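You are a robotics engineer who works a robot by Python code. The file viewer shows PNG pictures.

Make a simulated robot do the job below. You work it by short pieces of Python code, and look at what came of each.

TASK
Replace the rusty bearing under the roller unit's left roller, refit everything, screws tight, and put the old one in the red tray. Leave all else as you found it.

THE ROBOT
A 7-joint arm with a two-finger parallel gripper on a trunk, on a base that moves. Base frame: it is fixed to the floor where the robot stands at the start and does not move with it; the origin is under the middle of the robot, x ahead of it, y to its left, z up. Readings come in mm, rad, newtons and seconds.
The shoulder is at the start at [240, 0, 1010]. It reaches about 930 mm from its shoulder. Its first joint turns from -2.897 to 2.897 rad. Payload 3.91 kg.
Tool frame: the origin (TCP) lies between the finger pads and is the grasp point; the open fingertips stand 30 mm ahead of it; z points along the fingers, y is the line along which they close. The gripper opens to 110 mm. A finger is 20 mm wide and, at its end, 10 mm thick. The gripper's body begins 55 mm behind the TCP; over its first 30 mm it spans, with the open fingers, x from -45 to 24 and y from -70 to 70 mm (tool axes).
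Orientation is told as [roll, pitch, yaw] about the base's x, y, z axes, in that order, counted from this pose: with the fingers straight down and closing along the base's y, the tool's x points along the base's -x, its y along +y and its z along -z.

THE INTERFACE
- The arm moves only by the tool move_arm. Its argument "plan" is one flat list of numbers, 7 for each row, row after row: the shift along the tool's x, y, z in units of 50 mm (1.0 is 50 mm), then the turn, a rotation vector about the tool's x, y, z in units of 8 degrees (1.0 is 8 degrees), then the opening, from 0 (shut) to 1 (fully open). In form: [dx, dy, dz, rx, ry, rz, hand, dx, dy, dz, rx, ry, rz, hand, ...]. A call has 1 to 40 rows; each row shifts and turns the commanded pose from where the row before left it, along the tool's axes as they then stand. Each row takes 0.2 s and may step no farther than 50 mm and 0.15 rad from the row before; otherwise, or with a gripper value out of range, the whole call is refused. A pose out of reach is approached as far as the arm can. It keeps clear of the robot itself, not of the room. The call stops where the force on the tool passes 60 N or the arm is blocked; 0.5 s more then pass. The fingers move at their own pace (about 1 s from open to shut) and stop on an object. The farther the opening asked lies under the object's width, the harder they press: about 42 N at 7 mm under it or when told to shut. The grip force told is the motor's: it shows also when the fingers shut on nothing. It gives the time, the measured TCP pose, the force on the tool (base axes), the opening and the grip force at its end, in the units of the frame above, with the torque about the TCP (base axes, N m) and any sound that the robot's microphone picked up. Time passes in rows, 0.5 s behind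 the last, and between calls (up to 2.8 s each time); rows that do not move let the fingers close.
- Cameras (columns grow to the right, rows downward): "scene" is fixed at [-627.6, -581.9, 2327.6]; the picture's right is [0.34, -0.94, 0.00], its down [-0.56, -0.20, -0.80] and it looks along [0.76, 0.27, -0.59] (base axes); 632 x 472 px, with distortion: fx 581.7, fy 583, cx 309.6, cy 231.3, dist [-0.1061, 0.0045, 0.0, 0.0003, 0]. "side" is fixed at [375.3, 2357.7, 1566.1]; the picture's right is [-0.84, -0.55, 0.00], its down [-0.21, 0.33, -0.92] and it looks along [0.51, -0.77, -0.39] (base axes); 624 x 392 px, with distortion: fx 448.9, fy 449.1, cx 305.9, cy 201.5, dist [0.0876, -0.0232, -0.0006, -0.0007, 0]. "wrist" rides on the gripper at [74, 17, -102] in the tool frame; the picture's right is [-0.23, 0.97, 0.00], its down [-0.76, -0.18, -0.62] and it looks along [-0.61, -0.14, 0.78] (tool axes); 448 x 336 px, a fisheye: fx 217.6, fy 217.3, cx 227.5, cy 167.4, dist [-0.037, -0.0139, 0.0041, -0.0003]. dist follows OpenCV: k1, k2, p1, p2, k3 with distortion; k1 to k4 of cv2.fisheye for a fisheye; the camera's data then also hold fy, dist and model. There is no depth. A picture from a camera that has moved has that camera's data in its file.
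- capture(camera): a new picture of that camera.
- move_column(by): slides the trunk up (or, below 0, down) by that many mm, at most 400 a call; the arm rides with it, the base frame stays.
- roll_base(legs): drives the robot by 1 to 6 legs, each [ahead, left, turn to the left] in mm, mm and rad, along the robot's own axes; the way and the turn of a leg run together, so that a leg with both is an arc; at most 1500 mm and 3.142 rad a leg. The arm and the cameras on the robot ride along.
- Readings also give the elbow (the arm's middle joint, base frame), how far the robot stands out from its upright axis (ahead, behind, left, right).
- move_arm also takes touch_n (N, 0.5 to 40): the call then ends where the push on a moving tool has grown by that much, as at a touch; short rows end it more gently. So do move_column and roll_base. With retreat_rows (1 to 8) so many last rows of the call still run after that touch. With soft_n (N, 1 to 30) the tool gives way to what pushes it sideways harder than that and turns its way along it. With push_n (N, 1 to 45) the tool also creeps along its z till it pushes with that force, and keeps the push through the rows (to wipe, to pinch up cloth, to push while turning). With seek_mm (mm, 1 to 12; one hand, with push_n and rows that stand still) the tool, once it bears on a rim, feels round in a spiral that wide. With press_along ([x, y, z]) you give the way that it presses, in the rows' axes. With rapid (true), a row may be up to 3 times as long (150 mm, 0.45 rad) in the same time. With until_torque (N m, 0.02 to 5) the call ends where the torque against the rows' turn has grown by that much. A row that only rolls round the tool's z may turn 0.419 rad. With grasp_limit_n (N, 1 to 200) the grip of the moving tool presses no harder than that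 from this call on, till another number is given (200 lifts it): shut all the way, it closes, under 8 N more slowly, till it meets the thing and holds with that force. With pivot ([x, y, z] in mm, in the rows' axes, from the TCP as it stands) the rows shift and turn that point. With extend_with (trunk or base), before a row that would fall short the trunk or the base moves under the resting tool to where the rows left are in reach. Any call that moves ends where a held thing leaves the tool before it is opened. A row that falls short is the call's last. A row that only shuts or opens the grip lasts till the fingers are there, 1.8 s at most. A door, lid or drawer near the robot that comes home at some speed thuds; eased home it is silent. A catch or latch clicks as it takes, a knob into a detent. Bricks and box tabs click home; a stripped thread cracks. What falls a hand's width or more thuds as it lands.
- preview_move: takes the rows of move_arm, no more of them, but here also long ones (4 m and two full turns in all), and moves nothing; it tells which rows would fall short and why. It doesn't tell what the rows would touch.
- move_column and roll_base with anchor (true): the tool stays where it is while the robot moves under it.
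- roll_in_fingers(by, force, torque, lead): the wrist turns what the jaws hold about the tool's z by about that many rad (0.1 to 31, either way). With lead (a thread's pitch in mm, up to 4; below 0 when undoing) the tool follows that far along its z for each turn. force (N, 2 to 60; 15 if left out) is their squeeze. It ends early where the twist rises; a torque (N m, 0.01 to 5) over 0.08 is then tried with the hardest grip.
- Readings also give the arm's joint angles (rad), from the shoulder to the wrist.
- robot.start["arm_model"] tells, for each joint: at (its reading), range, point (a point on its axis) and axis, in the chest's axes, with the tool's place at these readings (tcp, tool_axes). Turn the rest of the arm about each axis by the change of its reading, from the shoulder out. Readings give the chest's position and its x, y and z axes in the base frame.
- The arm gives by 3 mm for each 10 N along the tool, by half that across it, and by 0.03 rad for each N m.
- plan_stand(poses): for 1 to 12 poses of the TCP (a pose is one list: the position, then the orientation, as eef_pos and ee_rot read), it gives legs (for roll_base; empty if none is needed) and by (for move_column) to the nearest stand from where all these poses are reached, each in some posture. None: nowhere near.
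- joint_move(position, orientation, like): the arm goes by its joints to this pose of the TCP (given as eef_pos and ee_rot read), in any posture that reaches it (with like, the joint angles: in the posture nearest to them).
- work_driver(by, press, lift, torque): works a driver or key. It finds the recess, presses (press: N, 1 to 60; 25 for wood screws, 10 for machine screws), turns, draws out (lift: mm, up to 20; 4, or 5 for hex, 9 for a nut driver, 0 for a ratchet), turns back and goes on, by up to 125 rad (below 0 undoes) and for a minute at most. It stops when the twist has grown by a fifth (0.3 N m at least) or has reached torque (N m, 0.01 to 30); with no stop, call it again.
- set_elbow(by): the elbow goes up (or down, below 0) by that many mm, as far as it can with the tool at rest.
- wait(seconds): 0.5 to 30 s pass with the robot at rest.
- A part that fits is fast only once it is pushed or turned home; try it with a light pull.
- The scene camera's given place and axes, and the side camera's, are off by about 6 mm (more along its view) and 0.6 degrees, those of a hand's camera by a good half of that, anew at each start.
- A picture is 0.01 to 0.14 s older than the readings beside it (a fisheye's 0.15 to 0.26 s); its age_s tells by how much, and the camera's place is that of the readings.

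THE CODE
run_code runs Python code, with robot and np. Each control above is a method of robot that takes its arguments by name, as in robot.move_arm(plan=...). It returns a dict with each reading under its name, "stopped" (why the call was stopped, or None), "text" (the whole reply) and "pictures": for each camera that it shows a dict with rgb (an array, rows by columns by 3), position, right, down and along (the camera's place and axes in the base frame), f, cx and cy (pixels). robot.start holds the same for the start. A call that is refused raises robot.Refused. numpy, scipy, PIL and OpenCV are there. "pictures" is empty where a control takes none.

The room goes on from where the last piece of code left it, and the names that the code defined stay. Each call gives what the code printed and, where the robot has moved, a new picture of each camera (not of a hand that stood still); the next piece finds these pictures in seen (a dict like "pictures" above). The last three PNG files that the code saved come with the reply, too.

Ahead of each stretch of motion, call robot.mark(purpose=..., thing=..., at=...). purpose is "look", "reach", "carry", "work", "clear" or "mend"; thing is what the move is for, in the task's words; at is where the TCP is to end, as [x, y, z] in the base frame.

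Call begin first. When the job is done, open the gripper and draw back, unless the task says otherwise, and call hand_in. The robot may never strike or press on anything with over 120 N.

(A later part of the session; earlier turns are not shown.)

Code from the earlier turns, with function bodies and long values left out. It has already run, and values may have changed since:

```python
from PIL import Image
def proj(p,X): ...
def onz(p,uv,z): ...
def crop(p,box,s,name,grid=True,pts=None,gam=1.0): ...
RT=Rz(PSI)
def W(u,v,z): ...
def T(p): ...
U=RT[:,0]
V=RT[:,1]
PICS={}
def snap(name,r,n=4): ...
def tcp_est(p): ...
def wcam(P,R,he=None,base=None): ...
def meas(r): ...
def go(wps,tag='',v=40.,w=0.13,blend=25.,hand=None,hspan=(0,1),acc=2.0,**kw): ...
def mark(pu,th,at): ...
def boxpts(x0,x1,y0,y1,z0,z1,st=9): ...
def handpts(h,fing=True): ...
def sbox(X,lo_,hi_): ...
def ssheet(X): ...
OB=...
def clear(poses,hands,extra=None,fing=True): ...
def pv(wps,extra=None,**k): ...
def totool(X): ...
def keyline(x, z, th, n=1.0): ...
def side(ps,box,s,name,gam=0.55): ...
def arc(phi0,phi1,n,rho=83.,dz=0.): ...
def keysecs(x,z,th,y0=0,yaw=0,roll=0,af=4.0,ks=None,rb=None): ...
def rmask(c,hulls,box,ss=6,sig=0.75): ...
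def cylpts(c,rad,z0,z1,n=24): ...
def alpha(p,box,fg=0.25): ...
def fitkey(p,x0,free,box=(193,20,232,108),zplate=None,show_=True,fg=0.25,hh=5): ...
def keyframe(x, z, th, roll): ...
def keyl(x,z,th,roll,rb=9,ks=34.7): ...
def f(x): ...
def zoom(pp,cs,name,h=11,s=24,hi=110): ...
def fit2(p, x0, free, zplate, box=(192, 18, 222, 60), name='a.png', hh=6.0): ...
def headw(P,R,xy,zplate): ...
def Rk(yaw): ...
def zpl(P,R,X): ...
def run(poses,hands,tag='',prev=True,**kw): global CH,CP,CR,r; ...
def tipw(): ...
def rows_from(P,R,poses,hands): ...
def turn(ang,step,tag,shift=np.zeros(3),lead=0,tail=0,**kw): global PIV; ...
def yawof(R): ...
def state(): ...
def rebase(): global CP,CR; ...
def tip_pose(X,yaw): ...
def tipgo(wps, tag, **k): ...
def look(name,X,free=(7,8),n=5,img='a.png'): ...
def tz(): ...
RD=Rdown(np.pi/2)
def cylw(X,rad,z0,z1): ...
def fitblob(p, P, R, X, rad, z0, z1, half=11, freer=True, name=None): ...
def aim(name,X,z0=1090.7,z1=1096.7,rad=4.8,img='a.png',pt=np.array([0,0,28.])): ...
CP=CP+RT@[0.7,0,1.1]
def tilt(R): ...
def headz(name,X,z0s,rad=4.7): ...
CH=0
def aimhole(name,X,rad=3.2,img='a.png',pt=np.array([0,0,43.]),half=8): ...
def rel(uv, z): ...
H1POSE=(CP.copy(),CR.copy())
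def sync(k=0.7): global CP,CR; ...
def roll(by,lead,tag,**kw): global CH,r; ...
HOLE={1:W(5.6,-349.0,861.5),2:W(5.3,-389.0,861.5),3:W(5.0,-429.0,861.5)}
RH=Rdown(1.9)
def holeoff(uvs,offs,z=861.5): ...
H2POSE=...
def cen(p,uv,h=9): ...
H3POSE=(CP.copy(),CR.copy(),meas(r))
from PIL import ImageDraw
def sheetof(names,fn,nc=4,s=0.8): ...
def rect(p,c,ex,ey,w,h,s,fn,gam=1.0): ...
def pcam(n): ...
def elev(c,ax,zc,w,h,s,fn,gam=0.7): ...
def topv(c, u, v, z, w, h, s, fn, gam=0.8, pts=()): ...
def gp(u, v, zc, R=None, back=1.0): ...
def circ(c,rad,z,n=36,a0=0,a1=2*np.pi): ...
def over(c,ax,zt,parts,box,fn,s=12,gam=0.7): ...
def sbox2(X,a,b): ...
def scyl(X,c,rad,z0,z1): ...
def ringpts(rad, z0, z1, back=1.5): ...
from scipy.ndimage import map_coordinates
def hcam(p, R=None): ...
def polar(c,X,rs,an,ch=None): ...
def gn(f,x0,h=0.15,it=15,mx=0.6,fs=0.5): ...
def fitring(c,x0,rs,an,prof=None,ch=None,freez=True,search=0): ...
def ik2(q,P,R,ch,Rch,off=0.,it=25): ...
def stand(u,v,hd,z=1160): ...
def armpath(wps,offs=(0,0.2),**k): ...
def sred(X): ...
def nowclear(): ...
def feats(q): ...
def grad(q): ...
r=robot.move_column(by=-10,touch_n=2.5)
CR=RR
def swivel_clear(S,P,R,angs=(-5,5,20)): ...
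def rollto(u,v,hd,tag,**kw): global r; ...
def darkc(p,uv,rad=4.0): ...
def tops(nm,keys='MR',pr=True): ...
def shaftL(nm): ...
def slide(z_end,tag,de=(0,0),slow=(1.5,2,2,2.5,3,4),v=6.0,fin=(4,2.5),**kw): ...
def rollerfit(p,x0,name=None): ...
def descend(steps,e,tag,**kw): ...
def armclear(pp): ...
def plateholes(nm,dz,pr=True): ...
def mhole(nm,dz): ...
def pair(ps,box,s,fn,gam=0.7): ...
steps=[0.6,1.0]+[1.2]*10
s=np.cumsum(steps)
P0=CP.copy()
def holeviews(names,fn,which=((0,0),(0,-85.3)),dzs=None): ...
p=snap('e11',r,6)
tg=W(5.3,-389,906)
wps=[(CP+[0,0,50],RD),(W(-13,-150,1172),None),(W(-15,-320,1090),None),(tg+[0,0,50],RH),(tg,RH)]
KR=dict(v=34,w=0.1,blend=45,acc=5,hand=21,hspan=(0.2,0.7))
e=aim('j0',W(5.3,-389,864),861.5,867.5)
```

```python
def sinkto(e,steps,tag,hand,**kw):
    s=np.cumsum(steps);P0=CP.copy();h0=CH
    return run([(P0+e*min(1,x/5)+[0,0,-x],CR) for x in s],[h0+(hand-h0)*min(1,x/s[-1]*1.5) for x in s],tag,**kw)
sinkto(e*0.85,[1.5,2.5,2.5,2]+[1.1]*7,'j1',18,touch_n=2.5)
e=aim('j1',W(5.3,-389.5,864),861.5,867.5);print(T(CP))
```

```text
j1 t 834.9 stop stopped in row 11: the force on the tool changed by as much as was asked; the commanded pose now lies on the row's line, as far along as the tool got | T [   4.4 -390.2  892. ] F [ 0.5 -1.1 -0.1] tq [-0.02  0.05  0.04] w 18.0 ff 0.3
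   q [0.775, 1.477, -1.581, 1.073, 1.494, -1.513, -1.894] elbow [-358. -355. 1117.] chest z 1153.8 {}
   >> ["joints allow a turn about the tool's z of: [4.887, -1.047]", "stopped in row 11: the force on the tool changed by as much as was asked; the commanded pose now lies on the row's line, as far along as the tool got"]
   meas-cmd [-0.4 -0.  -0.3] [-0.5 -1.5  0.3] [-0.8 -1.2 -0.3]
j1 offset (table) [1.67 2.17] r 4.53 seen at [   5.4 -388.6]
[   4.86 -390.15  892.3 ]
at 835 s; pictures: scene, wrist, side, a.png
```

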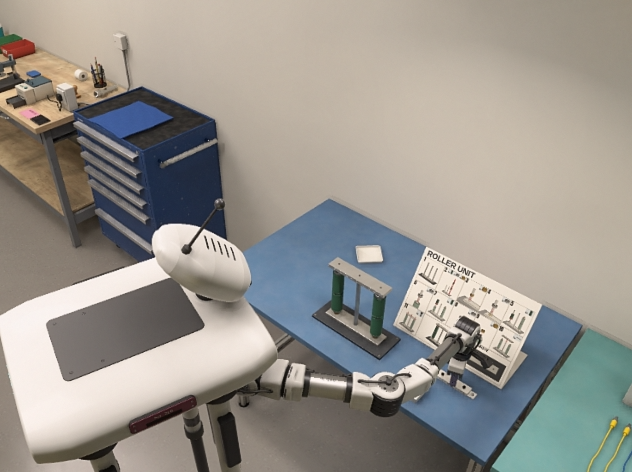

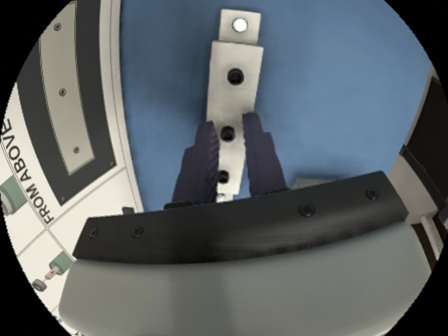

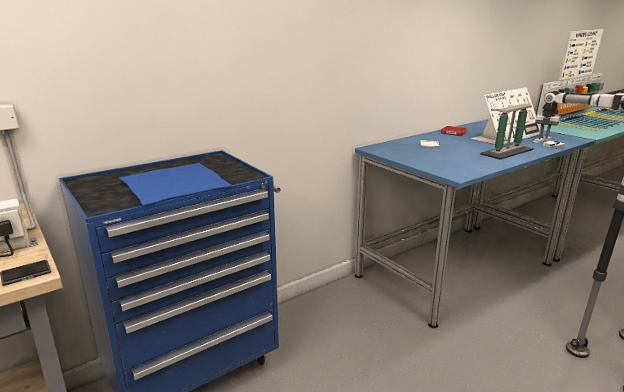

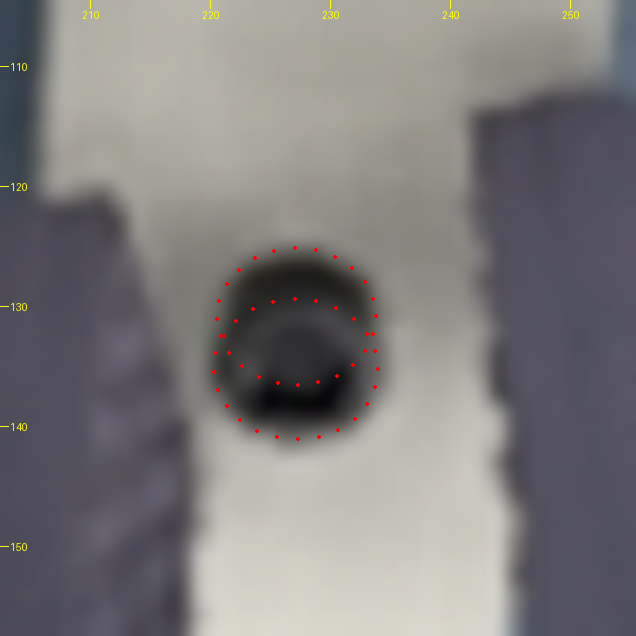

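```python
P1=CP+e*0.7+[0,0,0.4]
run([(CP*0.5+P1*0.5,CR),(P1,CR),(P1,CR)],[17,16,15],'j2')
e=aim('j2',W(5.3,-389,864),861.5,867.5);print(T(CP))
```

```text
j2 t 835.8 stop None | T [   5.9 -387.6  891.6] F [ 0.9 -2.2  3. ] tq [-0.07  0.04  0.  ] w 15.2 ff 0.2
   q [0.771, 1.475, -1.581, 1.077, 1.492, -1.513, -1.887] elbow [-355. -357. 1119.] chest z 1153.9 {}
   >> ["joints allow a turn about the tool's z of: [4.887, -1.047]"]
   meas-cmd [-0.1  1.1 -1.1] [-0.4  0.6 -0.9] [-4.5 -2.5  0.7]
j2 offset (table) [0.82 0.58] r 4.55 seen at [   6.1 -387.2]
[   6.03 -388.62  892.7 ]
at 836 s; pictures: scene, wrist, side, a.png
```

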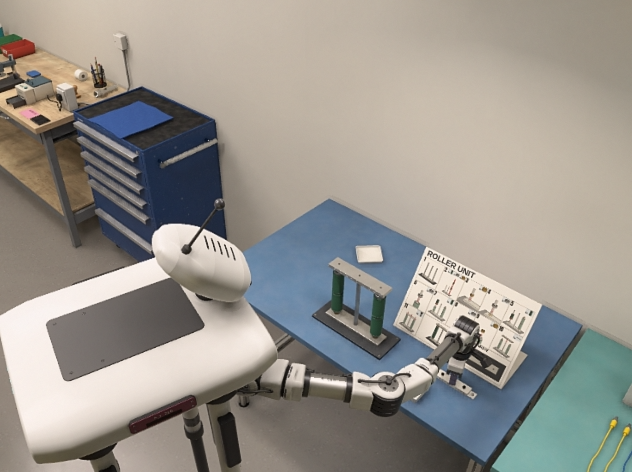

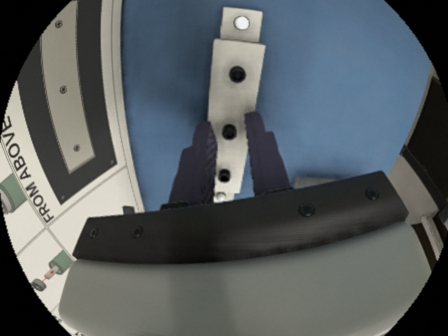

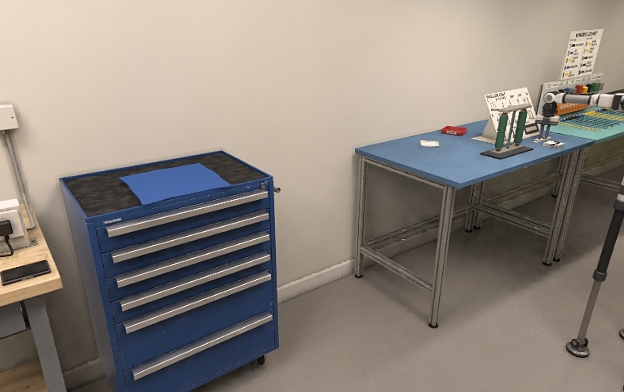

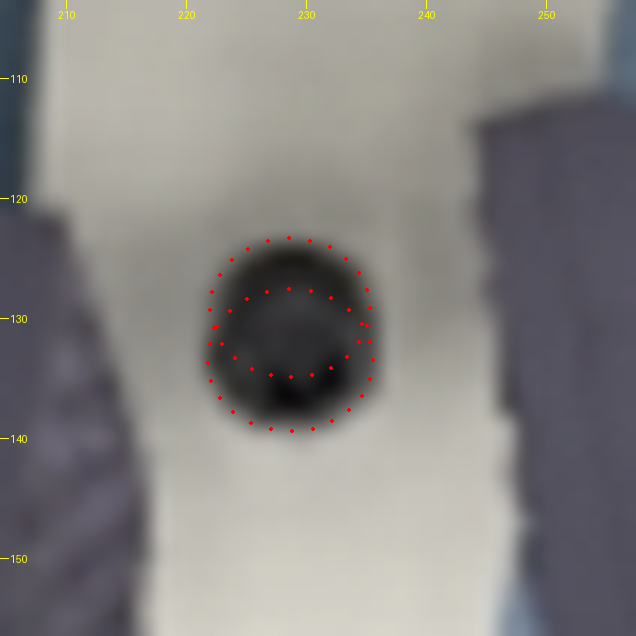

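```python
P1=CP+e*0.3+[0,0,1.4]
run([(P1,CR)]*3,[14,9,0],'j3')
if r['finger_force']<30: run([(CP,CR)],[0],'j3b')
p=snap('j3',r,5);crop(p,(205,105,255,150),14,'a.png',gam=0.55)
```

```text
j3 t 836.8 stop None | T [   4.7 -387.5  892.9] F [ 0.9 -0.5  0.1] tq [ 0.02 -0.   -0.01] w 8.2 ff 40.7
   q [0.771, 1.477, -1.58, 1.077, 1.491, -1.517, -1.888] elbow [-357. -357. 1118.] chest z 1153.9 {}
   meanF [ 0.16 -0.14  0.03]
   >> ["joints allow a turn about the tool's z of: [4.887, -1.047]"]
   meas-cmd [-1.6  1.  -1.2] [-0.9  0.  -1. ] [-5.2 -0.6  1.7]
at 837 s; pictures: scene, wrist, side, a.png
```

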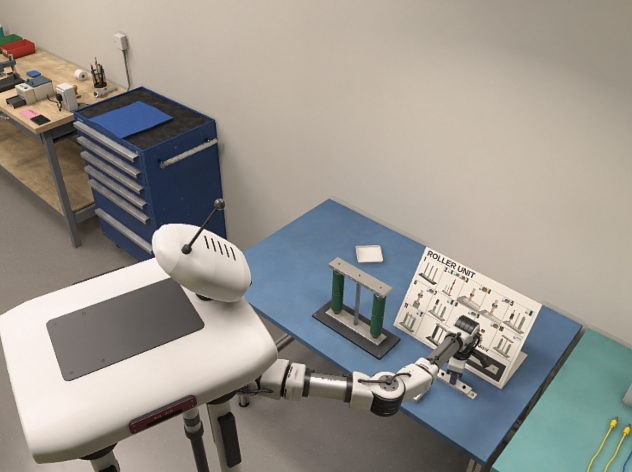

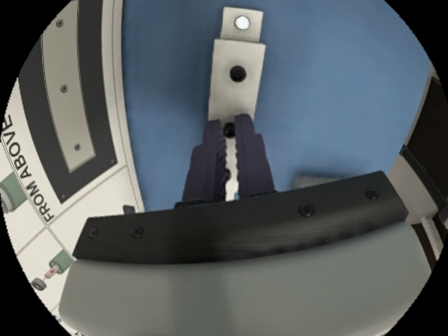

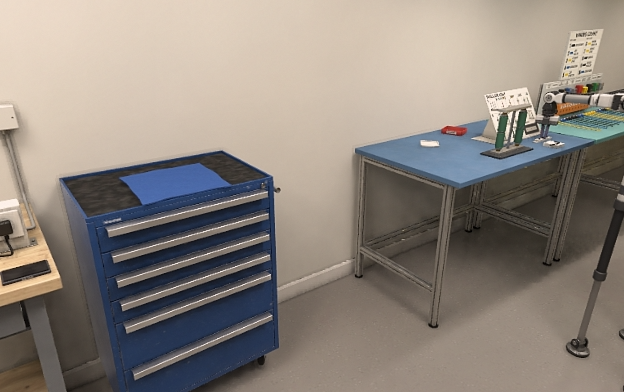

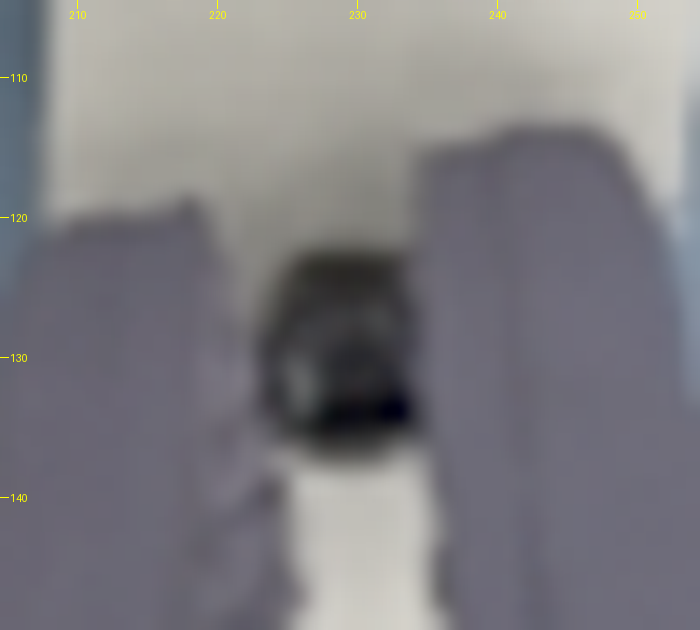

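```python
SCW=cylpts(np.zeros(2),3,31,44,8)
tg=W(-13.2,-7.4,1143)
wps=[(CP+[0,0,70],RH),(W(-10,-320,1100),None),(W(-13,-160,1185),None),(tg+[0,0,22],RH),(tg,RH)]
KC=dict(v=24,w=0.09,blend=42,acc=6)
print(pv(wps,SCW,**KC))
mark('carry','middle screw',W(-13.2,-7.8,1129))
go(wps,'j4',**KC);nowclear();sync(0.7)
p=snap('j4',r,6);crop(p,(205,90,255,150),14,'a.png',gam=0.55)
```

```text
('every row is in reach', 30, {'table': (2.1, 0), 'block': (66.4, 0), 'holder': (-4.0, 1), 'sheet': (67.5, 0), 'M': (12.0, 29), 'R': (44.2, 22), 'L': (67.2, 29), 'top': (7.0, 29)})
j4 t 843.1 stop None | T [ -16.8   -6.  1140.6] F [-0.7 -0.6  1.1] tq [-0.   -0.02 -0.02] w 8.2 ff 41.6
   q [0.393, 1.897, -1.421, 1.485, 1.887, -1.738, -1.052] elbow [-272. -249. 1274.] chest z 1154.3 {}
   >> ["joints allow a turn about the tool's z of: [4.189, -1.92]"]
   meas-cmd [-3.6  1.4 -2.4] [-2.4  0.6 -2. ] [-2.5 -1.9  1. ]
arm clear ('top', 196) off -0.09
at 843 s; pictures: scene, wrist, side, a.png
```

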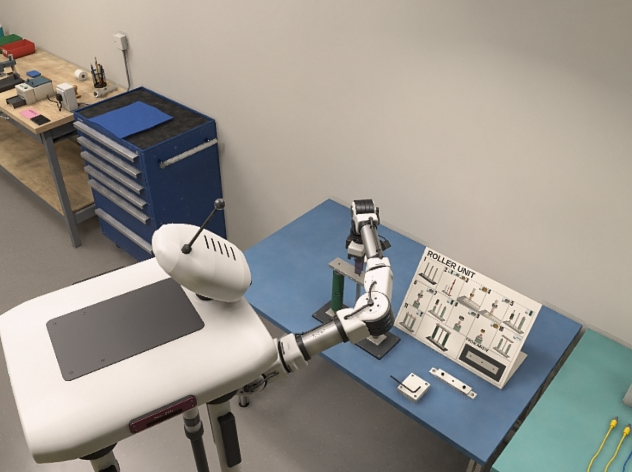

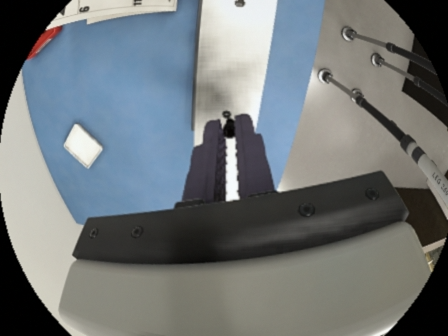

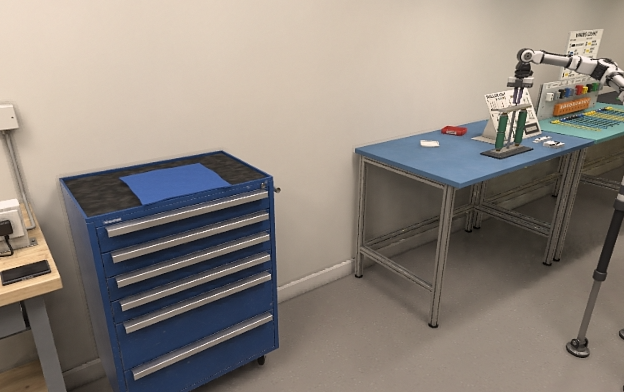

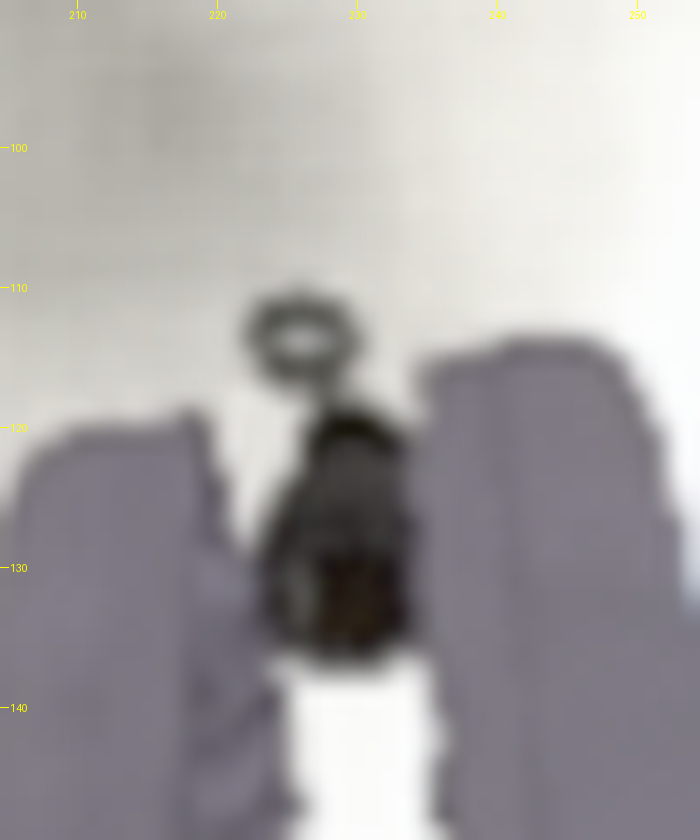

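```python
for nm in('j0','j1'):
    q_=PICS[nm];P=tcp_est(q_)
    for dz in(0,3):
        Y=[T(fitblob(q_,P,q_['Rt'],W(5.3,v_,864),4.6,861.5+dz,867.5+dz,freer=False,half=10)[0])[:2] for v_ in(-349,-389,-429)]
        print(nm,round(P[2],1),dz,np.round(Y,2).tolist(),np.diff(np.array(Y)[:,1]).round(2))
for nm in('h1','h2','h0'): print(nm,T(tcp_est(PICS[nm])).round(1))
pair([PICS['i7'],PICS['j4'],PICS['j3'],PICS['i9']],(215,105,245,145),11,'a.png',0.5)
```

```text
j0 906.6 0 [[4.65, -352.05], [4.54, -390.43], [3.8, -430.09]] [-38.37 -39.66]
j0 906.6 3 [[4.91, -354.74], [4.73, -392.11], [4.06, -430.81]] [-37.37 -38.7 ]
j1 892.3 0 [[5.27, -349.15], [5.1, -388.34], [4.27, -428.52]] [-39.19 -40.18]
j1 892.3 3 [[5.55, -351.68], [5.28, -389.94], [4.45, -429.29]] [-38.25 -39.35]
h1 [   5.7 -346.4  910.4]
h2 [   7.4 -348.6  906.7]
h0 [   3.3 -349.3  921.3]
at 843 s; pictures: a.png
```

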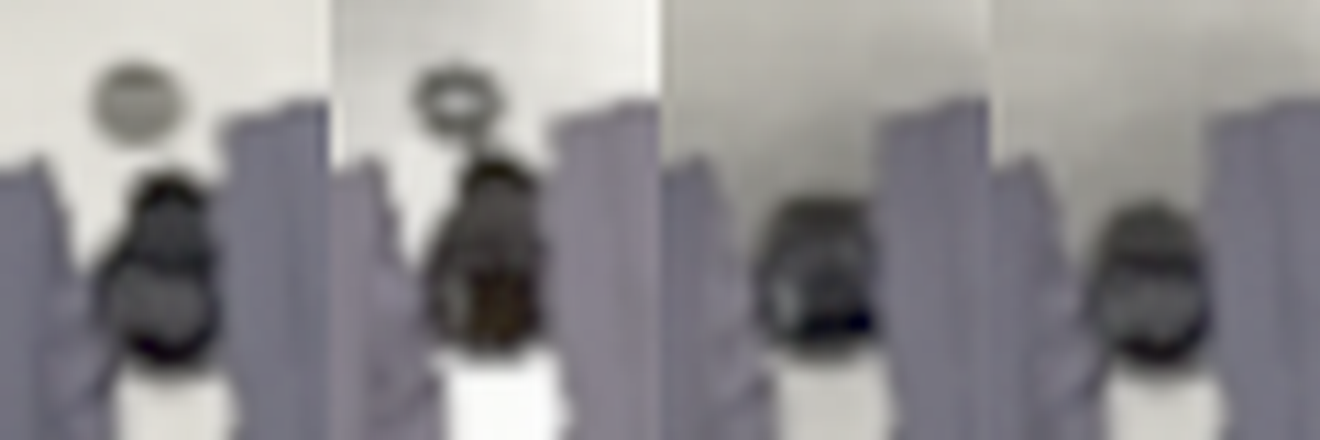

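```python
ct=wcam(np.zeros(3),np.eye(3))
for rad,z in((4.75,24),(4.75,26),(4.75,27),(4.75,32),(3,39.5),(3,41),(2.4,41),(2.4,42),(2.4,44),(3,44)):
    uv=proj(ct,cylpts(np.zeros(2),rad,z,z,48));print(rad,z,'top',uv[:,1].min().round(1),'bot',uv[:,1].max().round(1),'x',uv[:,0].min().round(1),uv[:,0].max().round(1))
g=p['rgb'].astype(float).mean(2);print(g[115:140,229:231].mean(1).round());print(g[121,224:236].round())
uvh=(225.9,113.7);tip=np.array([0,0,41.8]);e=holeoff([uvh],[0],1091.8);print((e@RT).round(2),T(CP))
```

```text
4.75 24 top 127.1 bot 139.5 x 222.8 237.3
4.75 26 top 125.6 bot 138.0 x 222.9 237.2
4.75 27 top 124.9 bot 137.2 x 222.9 237.1
4.75 32 top 121.5 bot 133.6 x 223.0 236.8
3 39.5 top 119.0 bot 126.4 x 225.7 234.0
3 41 top 118.1 bot 125.4 x 225.7 234.0
2.4 41 top 118.9 bot 124.7 x 226.5 233.1
2.4 42 top 118.3 bot 124.1 x 226.5 233.1
2.4 44 top 117.1 bot 122.9 x 226.5 233.0
3 44 top 116.3 bot 123.6 x 225.7 233.9
[ 75.  99.  99.  71.  24.   3.  10.  18.  21.  20.  17.  13.  11.  11.   6.   3.   4.   5.   6.   6.   7.  17.  58. 145. 232.]
[203. 174.  83.  16.   7.  10.  10.   8.   9.  28.  58.  68.]
hole in tool [[ 3.31 -2.17 49.28]]
[ 3.14 -2.44  0.  ] [ -15.3    -6.7  1141.45]
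at 843 s; pictures: none, as the robot has not moved
```

```python
tip=np.array([0,0,41.5])
P0=CP.copy();run([(P0+e*0.9*a+[0,0,-z],CR) for a,z in((0.3,0.8),(0.7,2.2),(1,3.8),(1,5.0))],[0]*4,'j5',touch_n=3)
def tipview(nm,zs=1091.8):
    global p
    p=snap(nm,r,8);Pm=(2*tcp_est(p)+meas(r)[2])/3;h=(Pm[2]+CP[2])/2-zs;print('plate at tool z',round(h,1),'gap',round(h-tip[2],1))
    crop(p,(215,103,245,140),24,'a.png',gam=0.6,pts=proj(ct,cylpts(tip[:2],3.2,h,h)));print(proj(ct,[tip[0],tip[1],h]).round(2))
tipview('j5')
```

```text
j5 t 844.2 stop None | T [ -12.3   -8.8 1137.4] F [-1.  -0.1 -0.4] tq [-0.01 -0.04  0.01] w 7.7 ff 39.1
   q [0.391, 1.89, -1.428, 1.475, 1.878, -1.737, -1.063] elbow [-273. -247. 1270.] chest z 1154.3 {}
   >> ["joints allow a turn about the tool's z of: [4.189, -1.92]"]
   meas-cmd [0.1 0.1 0.9] [ 0.6 -1.1  0.3] [-0.8 -0.6  0.3]
plate at tool z 44.9 gap 3.4
[[229.77 119.43]]
at 844 s; pictures: scene, wrist, side, a.png
```

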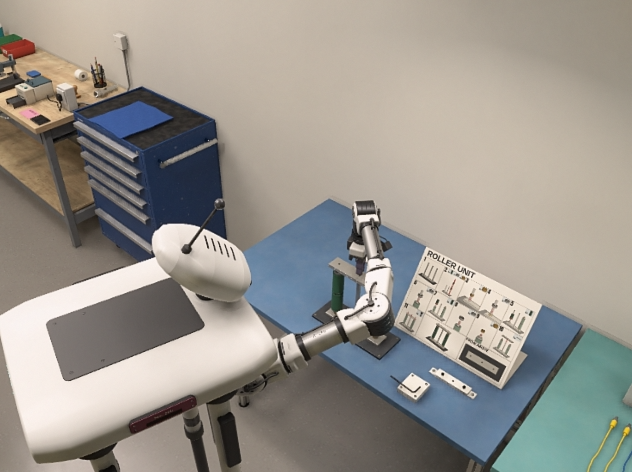

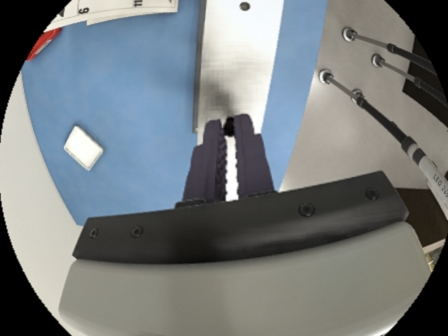

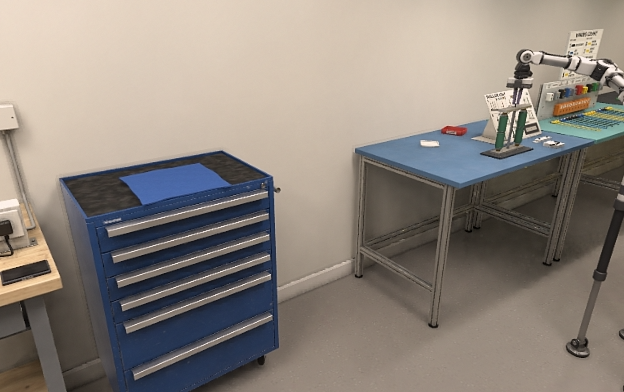

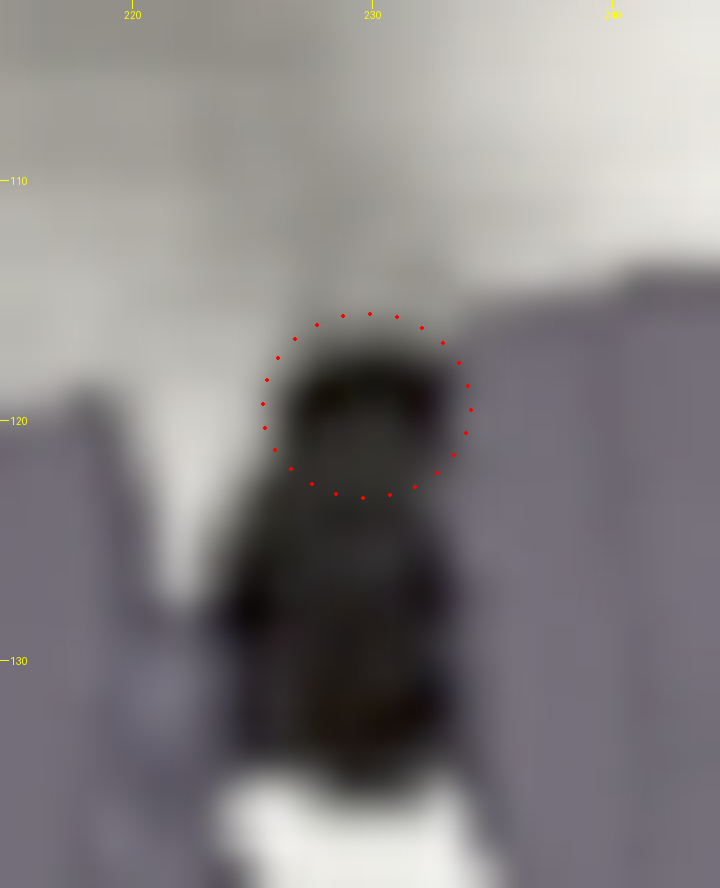

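```python
def platepose(nm,h,R=None,X0=None,rhole=None):
    q_=PICS[nm];R=q_['Rt'] if R is None else R;c=hcam(q_,R);X0=np.zeros(2) if X0 is None else X0
    im=Image.fromarray(rect(c,RT@np.array([0,-40,-h]),-V,-U,130,70,10,None,0.7));return im
h4=49.2;h5=45.0
a=platepose('j4',h4,RH);b=platepose('j5',h5,RH);im=Image.new('RGB',(a.width,a.height*2));im.paste(a,(0,0));im.paste(b,(0,a.height));dr=ImageDraw.Draw(im)
for k in(0,1):
    for v_ in(0,-85.3): x=(25-v_)*10;y=350+k*700;dr.line([x-45,y,x+45,y],fill=(255,0,0));dr.line([x,y-45,x,y+45],fill=(255,0,0))
    for u_ in(-24,24): dr.line([0,350+k*700+u_*10,1300,350+k*700+u_*10],fill=(255,0,0))
im.save('a.png')
pair([PICS['j4'],PICS['j5']],(215,105,245,145),16,'b.png',0.5)
```

```text
at 844 s; pictures: a.png, b.png
```

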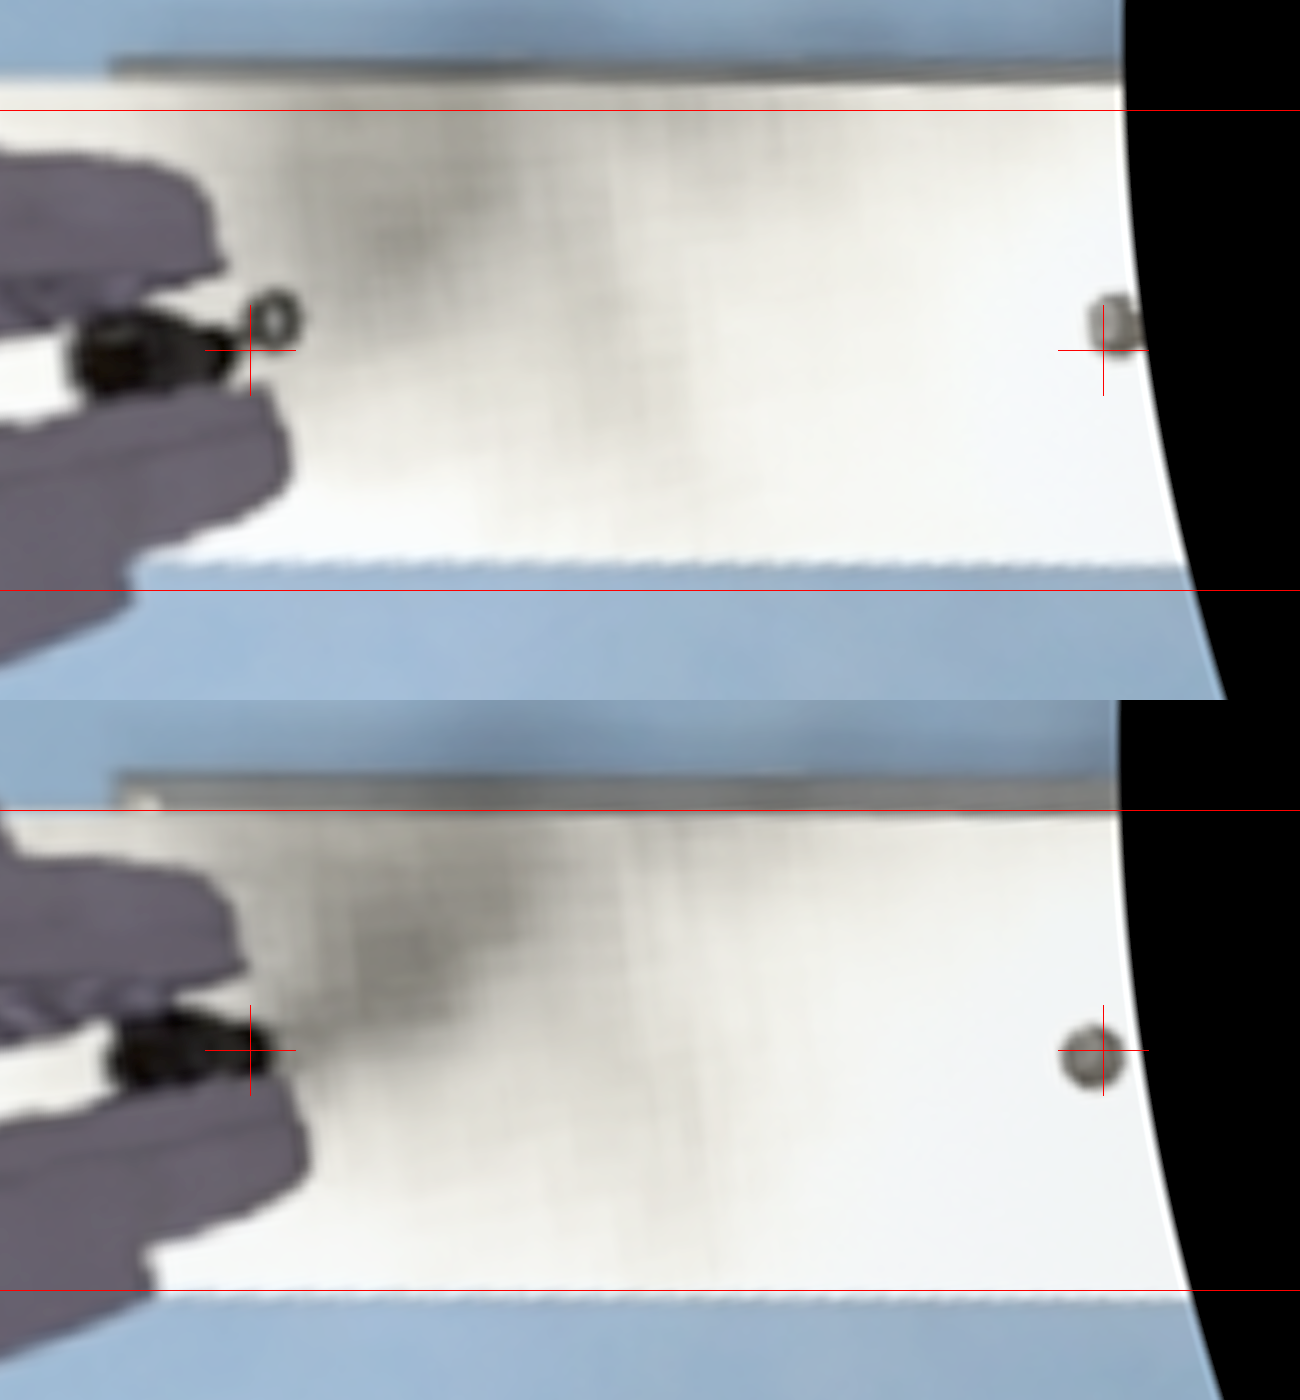

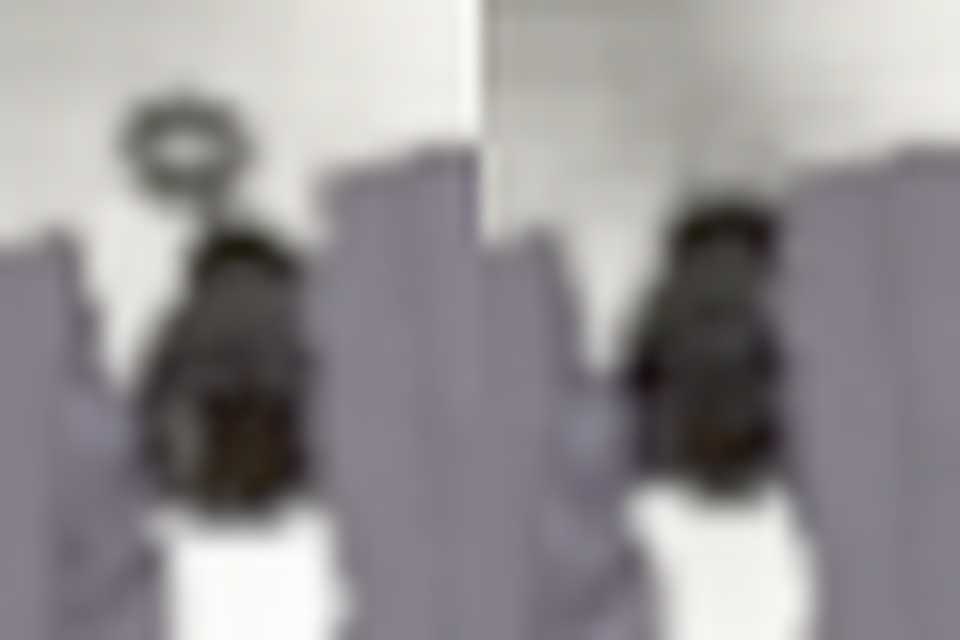

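```python
mark('work','middle screw',W(-13.2,-7.8,1125))
go([(CP+[0,0,-11],CR)],'j6',v=1.3,acc=1,touch_n=2.5)
tipview('j6');pair([PICS['j4'],PICS['j5'],p],(215,105,245,145),14,'b.png',0.5)
```

```text
j6 t 846.5 stop stopped in row 9: the force on the tool changed by as much as was asked; the commanded pose now lies on the row's line, as far along as the tool got | T [ -12.8   -8.4 1128.7] F [-1.9  1.6  0.5] tq [-0.01  0.05  0.  ] w 7.4 ff 37.8
   q [0.396, 1.876, -1.429, 1.489, 1.868, -1.73, -1.058] elbow [-272. -252. 1264.] chest z 1154.3 {}
   >> ["joints allow a turn about the tool's z of: [4.189, -1.92]", "stopped in row 9: the force on the tool changed by as much as was asked; the commanded pose now lies on the row's line, as far along as the tool got"]
   meas-cmd [-0.3  0.5 -0.4] [-0.4 -1.1  0.5] [1.8 1.3 0.3]
plate at tool z 37.3 gap -4.2
[[229.86 124.1 ]]
at 846 s; pictures: scene, wrist, side, a.png, b.png
```

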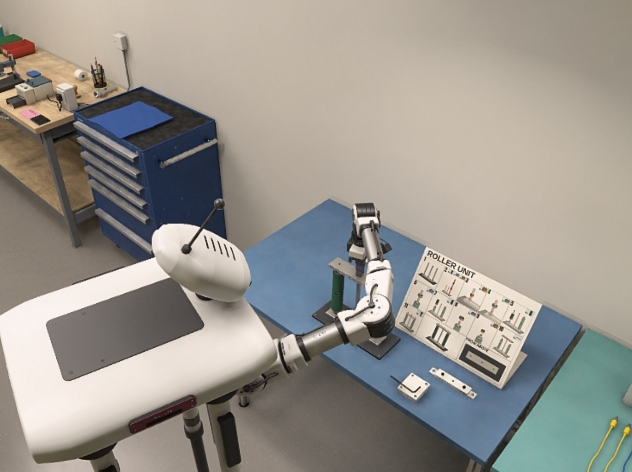

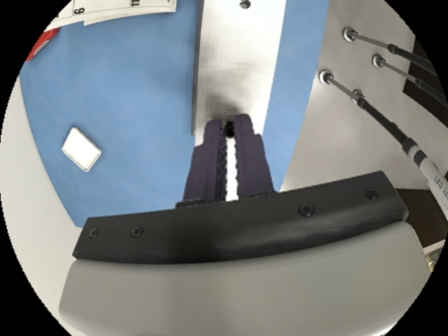

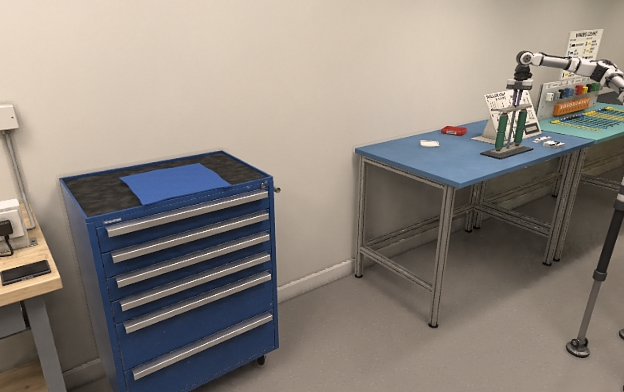

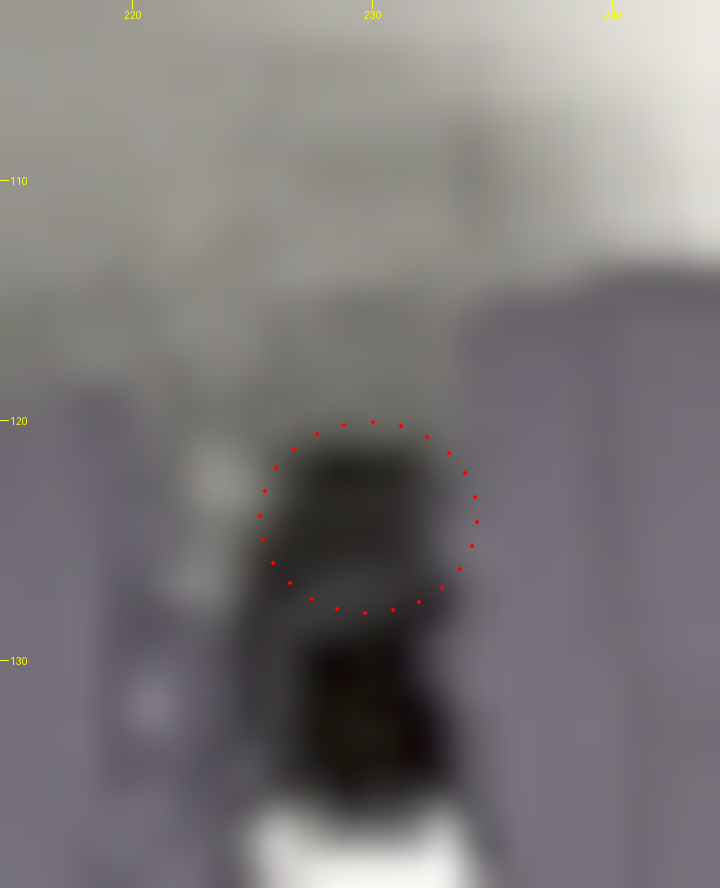

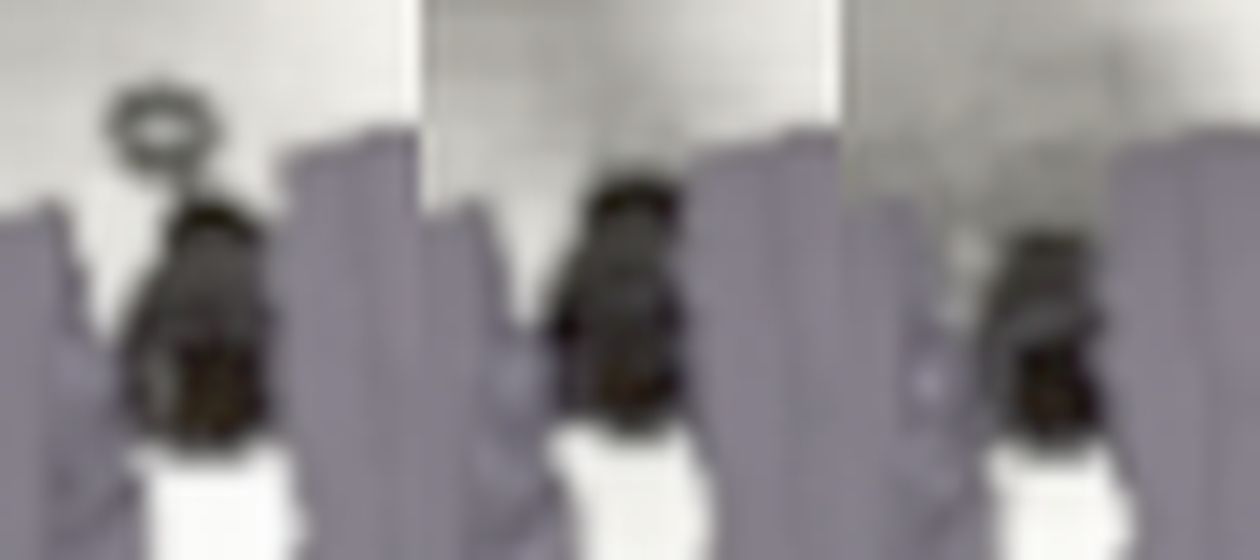

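```python
print(T(CP))
roll(16,1.0,'j7',force=18)
p=snap('j7',r,8);crop(p,(205,105,255,150),14,'a.png',gam=0.55)
```

```text
[ -12.47   -8.9  1129.12]
j7 t 893.2 stop None | T [ -13.9   -8.5 1127.2] F [-0.2  0.9  0.6] tq [-0.02  0.   -0.05] w 14.5 ff 0.1
   q [0.311, 1.595, -1.14, 1.492, 1.564, -2.011, 2.433] elbow [-245. -239. 1184.] chest z 1159.3 {}
    ['fingers rolled: 16.005', 'strokes: 6']
   yaw -1.54 tilt [-0.01 -0.  ]
at 893 s; pictures: scene, wrist, side, a.png
```

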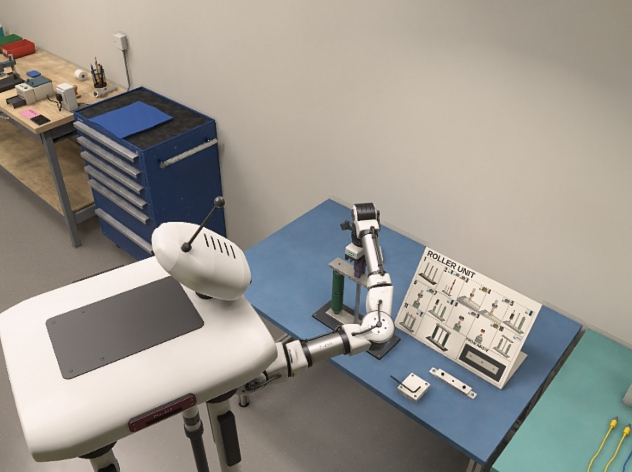

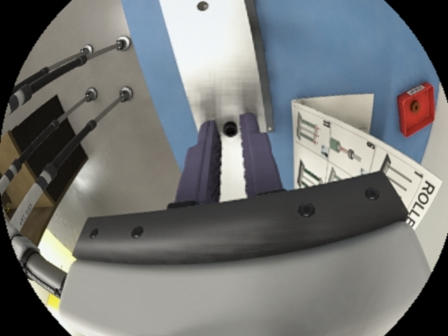

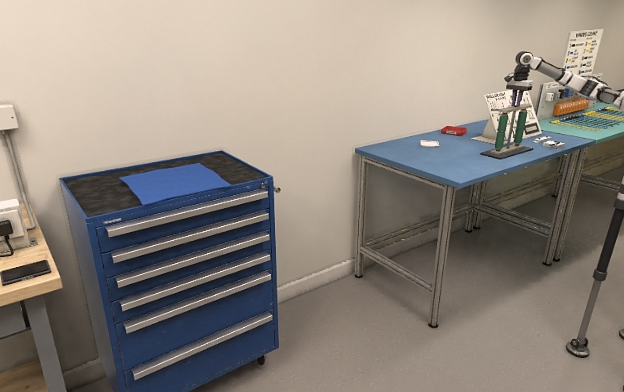

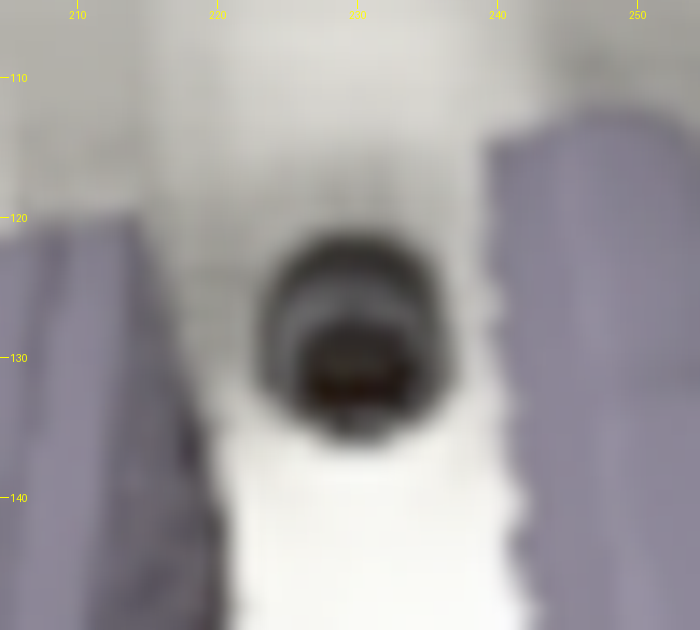

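```python
roll(18,1.25,'j8',force=18,torque=0.3);print(r['text'][-400:])
p=snap('j8',r,8);crop(p,(205,105,255,150),14,'a.png',gam=0.55)
```

```text
j8 t 957.2 stop None | T [ -13.9   -8.  1125.2] F [0.3 0.1 0.6] tq [ 0.01  0.   -0.01] w 15.0 ff 0.1
   q [0.311, 1.581, -1.141, 1.497, 1.553, -2.011, 1.585] elbow [-249. -238. 1180.] chest z 1162.8 {}
    ['fingers rolled: 17.994', 'strokes: 7']
   yaw -0.69 tilt [-0.01 -0.01]
th: 15.0
finger_force: 0.1
joint angles: [0.311, 1.581, -1.141, 1.497, 1.553, -2.011, 1.585]
elbow: [461.3, -376.7, 1179.5]
trunk travel left (down, up): [-674.0, 9.0]
robot x, y, heading: [50.7, 55.4, -0.671]
stands out: [796.0, 340.0, 340.0, 340.0]
chest position: [159.8, -35.8, 1162.8]
chest axes: [[0.7821, -0.6231, 0.0], [0.6231, 0.7821, 0.0], [0.0, 0.0, 1.0]]
fingers rolled: 17.994
strokes: 7
at 957 s; pictures: scene, wrist, side, a.png
```

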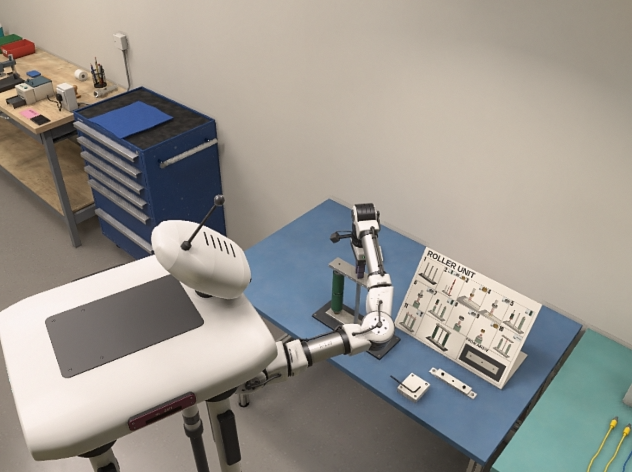

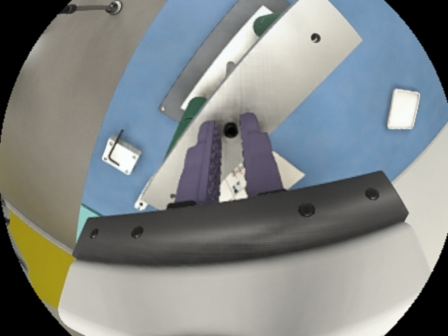

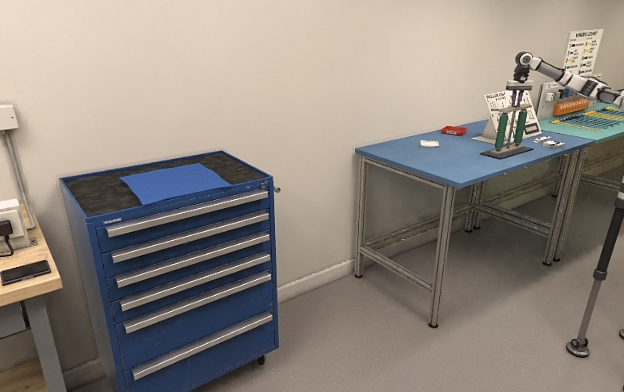

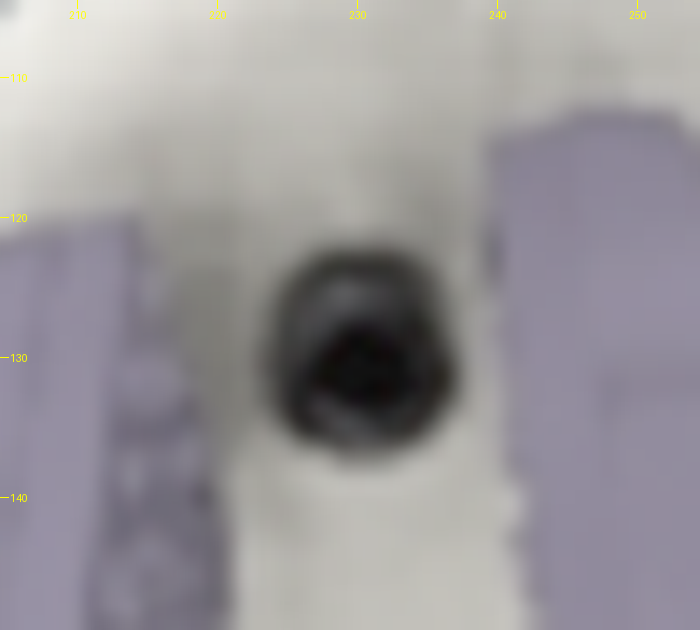

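```python
def edges_u(c,vs,z=1091.8):
    out=[]
    for side in(-37.3,10.7):
        us=[]
        for v_ in vs:
            uu=np.arange(side-5,side+5,0.1);uv=proj(c,np.array([W(a,v_,z) for a in uu]));g=map_coordinates(c['rgb'].astype(float)[...,0],[uv[:,1],uv[:,0]],order=3);d=np.abs(np.gradient(g));k=d.argmax();w=np.clip(d-0.5*d.max(),0,None)*(np.abs(uu-uu[k])<1.5);us.append((uu*w).sum()/w.sum())
        out.append(np.round(us,2))
    return out
for nm in('g1','g2','g3','j7','j8'):
    q_=PICS[nm];P=tcp_est(q_);print(nm,T(P).round(1),round(yawof(q_['Rt']),2),q_['width'])
    for dz in(0,2):
        try: Y=fitblob(q_,P,q_['Rt'],W(-13.3,-7.8,1094),4.6,1091.8+dz,1096.8+dz,freer=False,half=10)[0];print('  dz',dz,T(Y)[:2].round(2))
        except Exception as ex: print(ex)
a=topv(pcam('j8'),-13,30,1091.8,140,70,9,None,pts=[(-13.3,-7.8),(-13.3,77.3)]);b=topv(pcam('j7'),-13,30,1091.8,140,70,9,None,pts=[(-13.3,-7.8),(-13.3,77.3)])
im=Image.new('RGB',(a.width,a.height*2));im.paste(a,(0,0));im.paste(b,(0,a.height));im.save('a.png')
for nm in('j7','j8'):
    c=pcam(nm);uv=darkc(PICS[nm],proj(c,W(-13.3,77.3,1091.8))[0],6);print(nm,'L hole',T(onz(c,uv,1091.8)).round(2),edges_u(c,(20,40,60,80)))
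```

```text
g1 [ -15.    -7.9 1126.3] 1.57 19.8
  dz 0 [-14.09  -8.82]
  dz 2 [-14.35  -9.9 ]
g2 [ -14.7   -9.6 1123.6] 1.57 19.8
  dz 0 [-14.51  -8.37]
  dz 2 [-14.74  -9.61]
g3 [ -14.2   -7.8 1127.7] -2.77 15.5
  dz 0 [-15.97  -8.03]
  dz 2 [-14.96  -7.85]
j7 [ -13.5   -8.2 1127.4] -1.54 14.5
  dz 0 [-13.91  -9.5 ]
  dz 2 [-13.74  -8.45]
j8 [ -13.2   -8.1 1125.4] -0.69 15.0
  dz 0 [-12.64  -8.81]
  dz 2 [-13.31  -8.1 ]
code200:7: RuntimeWarning: invalid value encountered in scalar divide
  uu=np.arange(side-5,side+5,0.1);uv=proj(c,np.array([W(a,v_,z) for a in uu]));g=map_coordinates(c['rgb'].astype(float)[...,0],[uv[:,1],uv[:,0]],order=3);d=np.abs(np.gradient(g));k=d.argmax();w=np.clip(d-0.5*d.max(),0,None)*(np.abs(uu-uu[k])<1.5);us.append((uu*w).sum()/w.sum())
j7 L hole [ -13.42   77.5  1091.8 ] [array([-37.36, -37.46, -37.38, -37.25]), array([11.13, 11.4 , 11.38,   nan])]
j8 L hole [ -12.2    77.14 1091.8 ] [array([-36.34, -36.67, -36.39, -36.15]), array([12.42, 12.36, 12.57, 12.7 ])]
at 957 s; pictures: a.png
```

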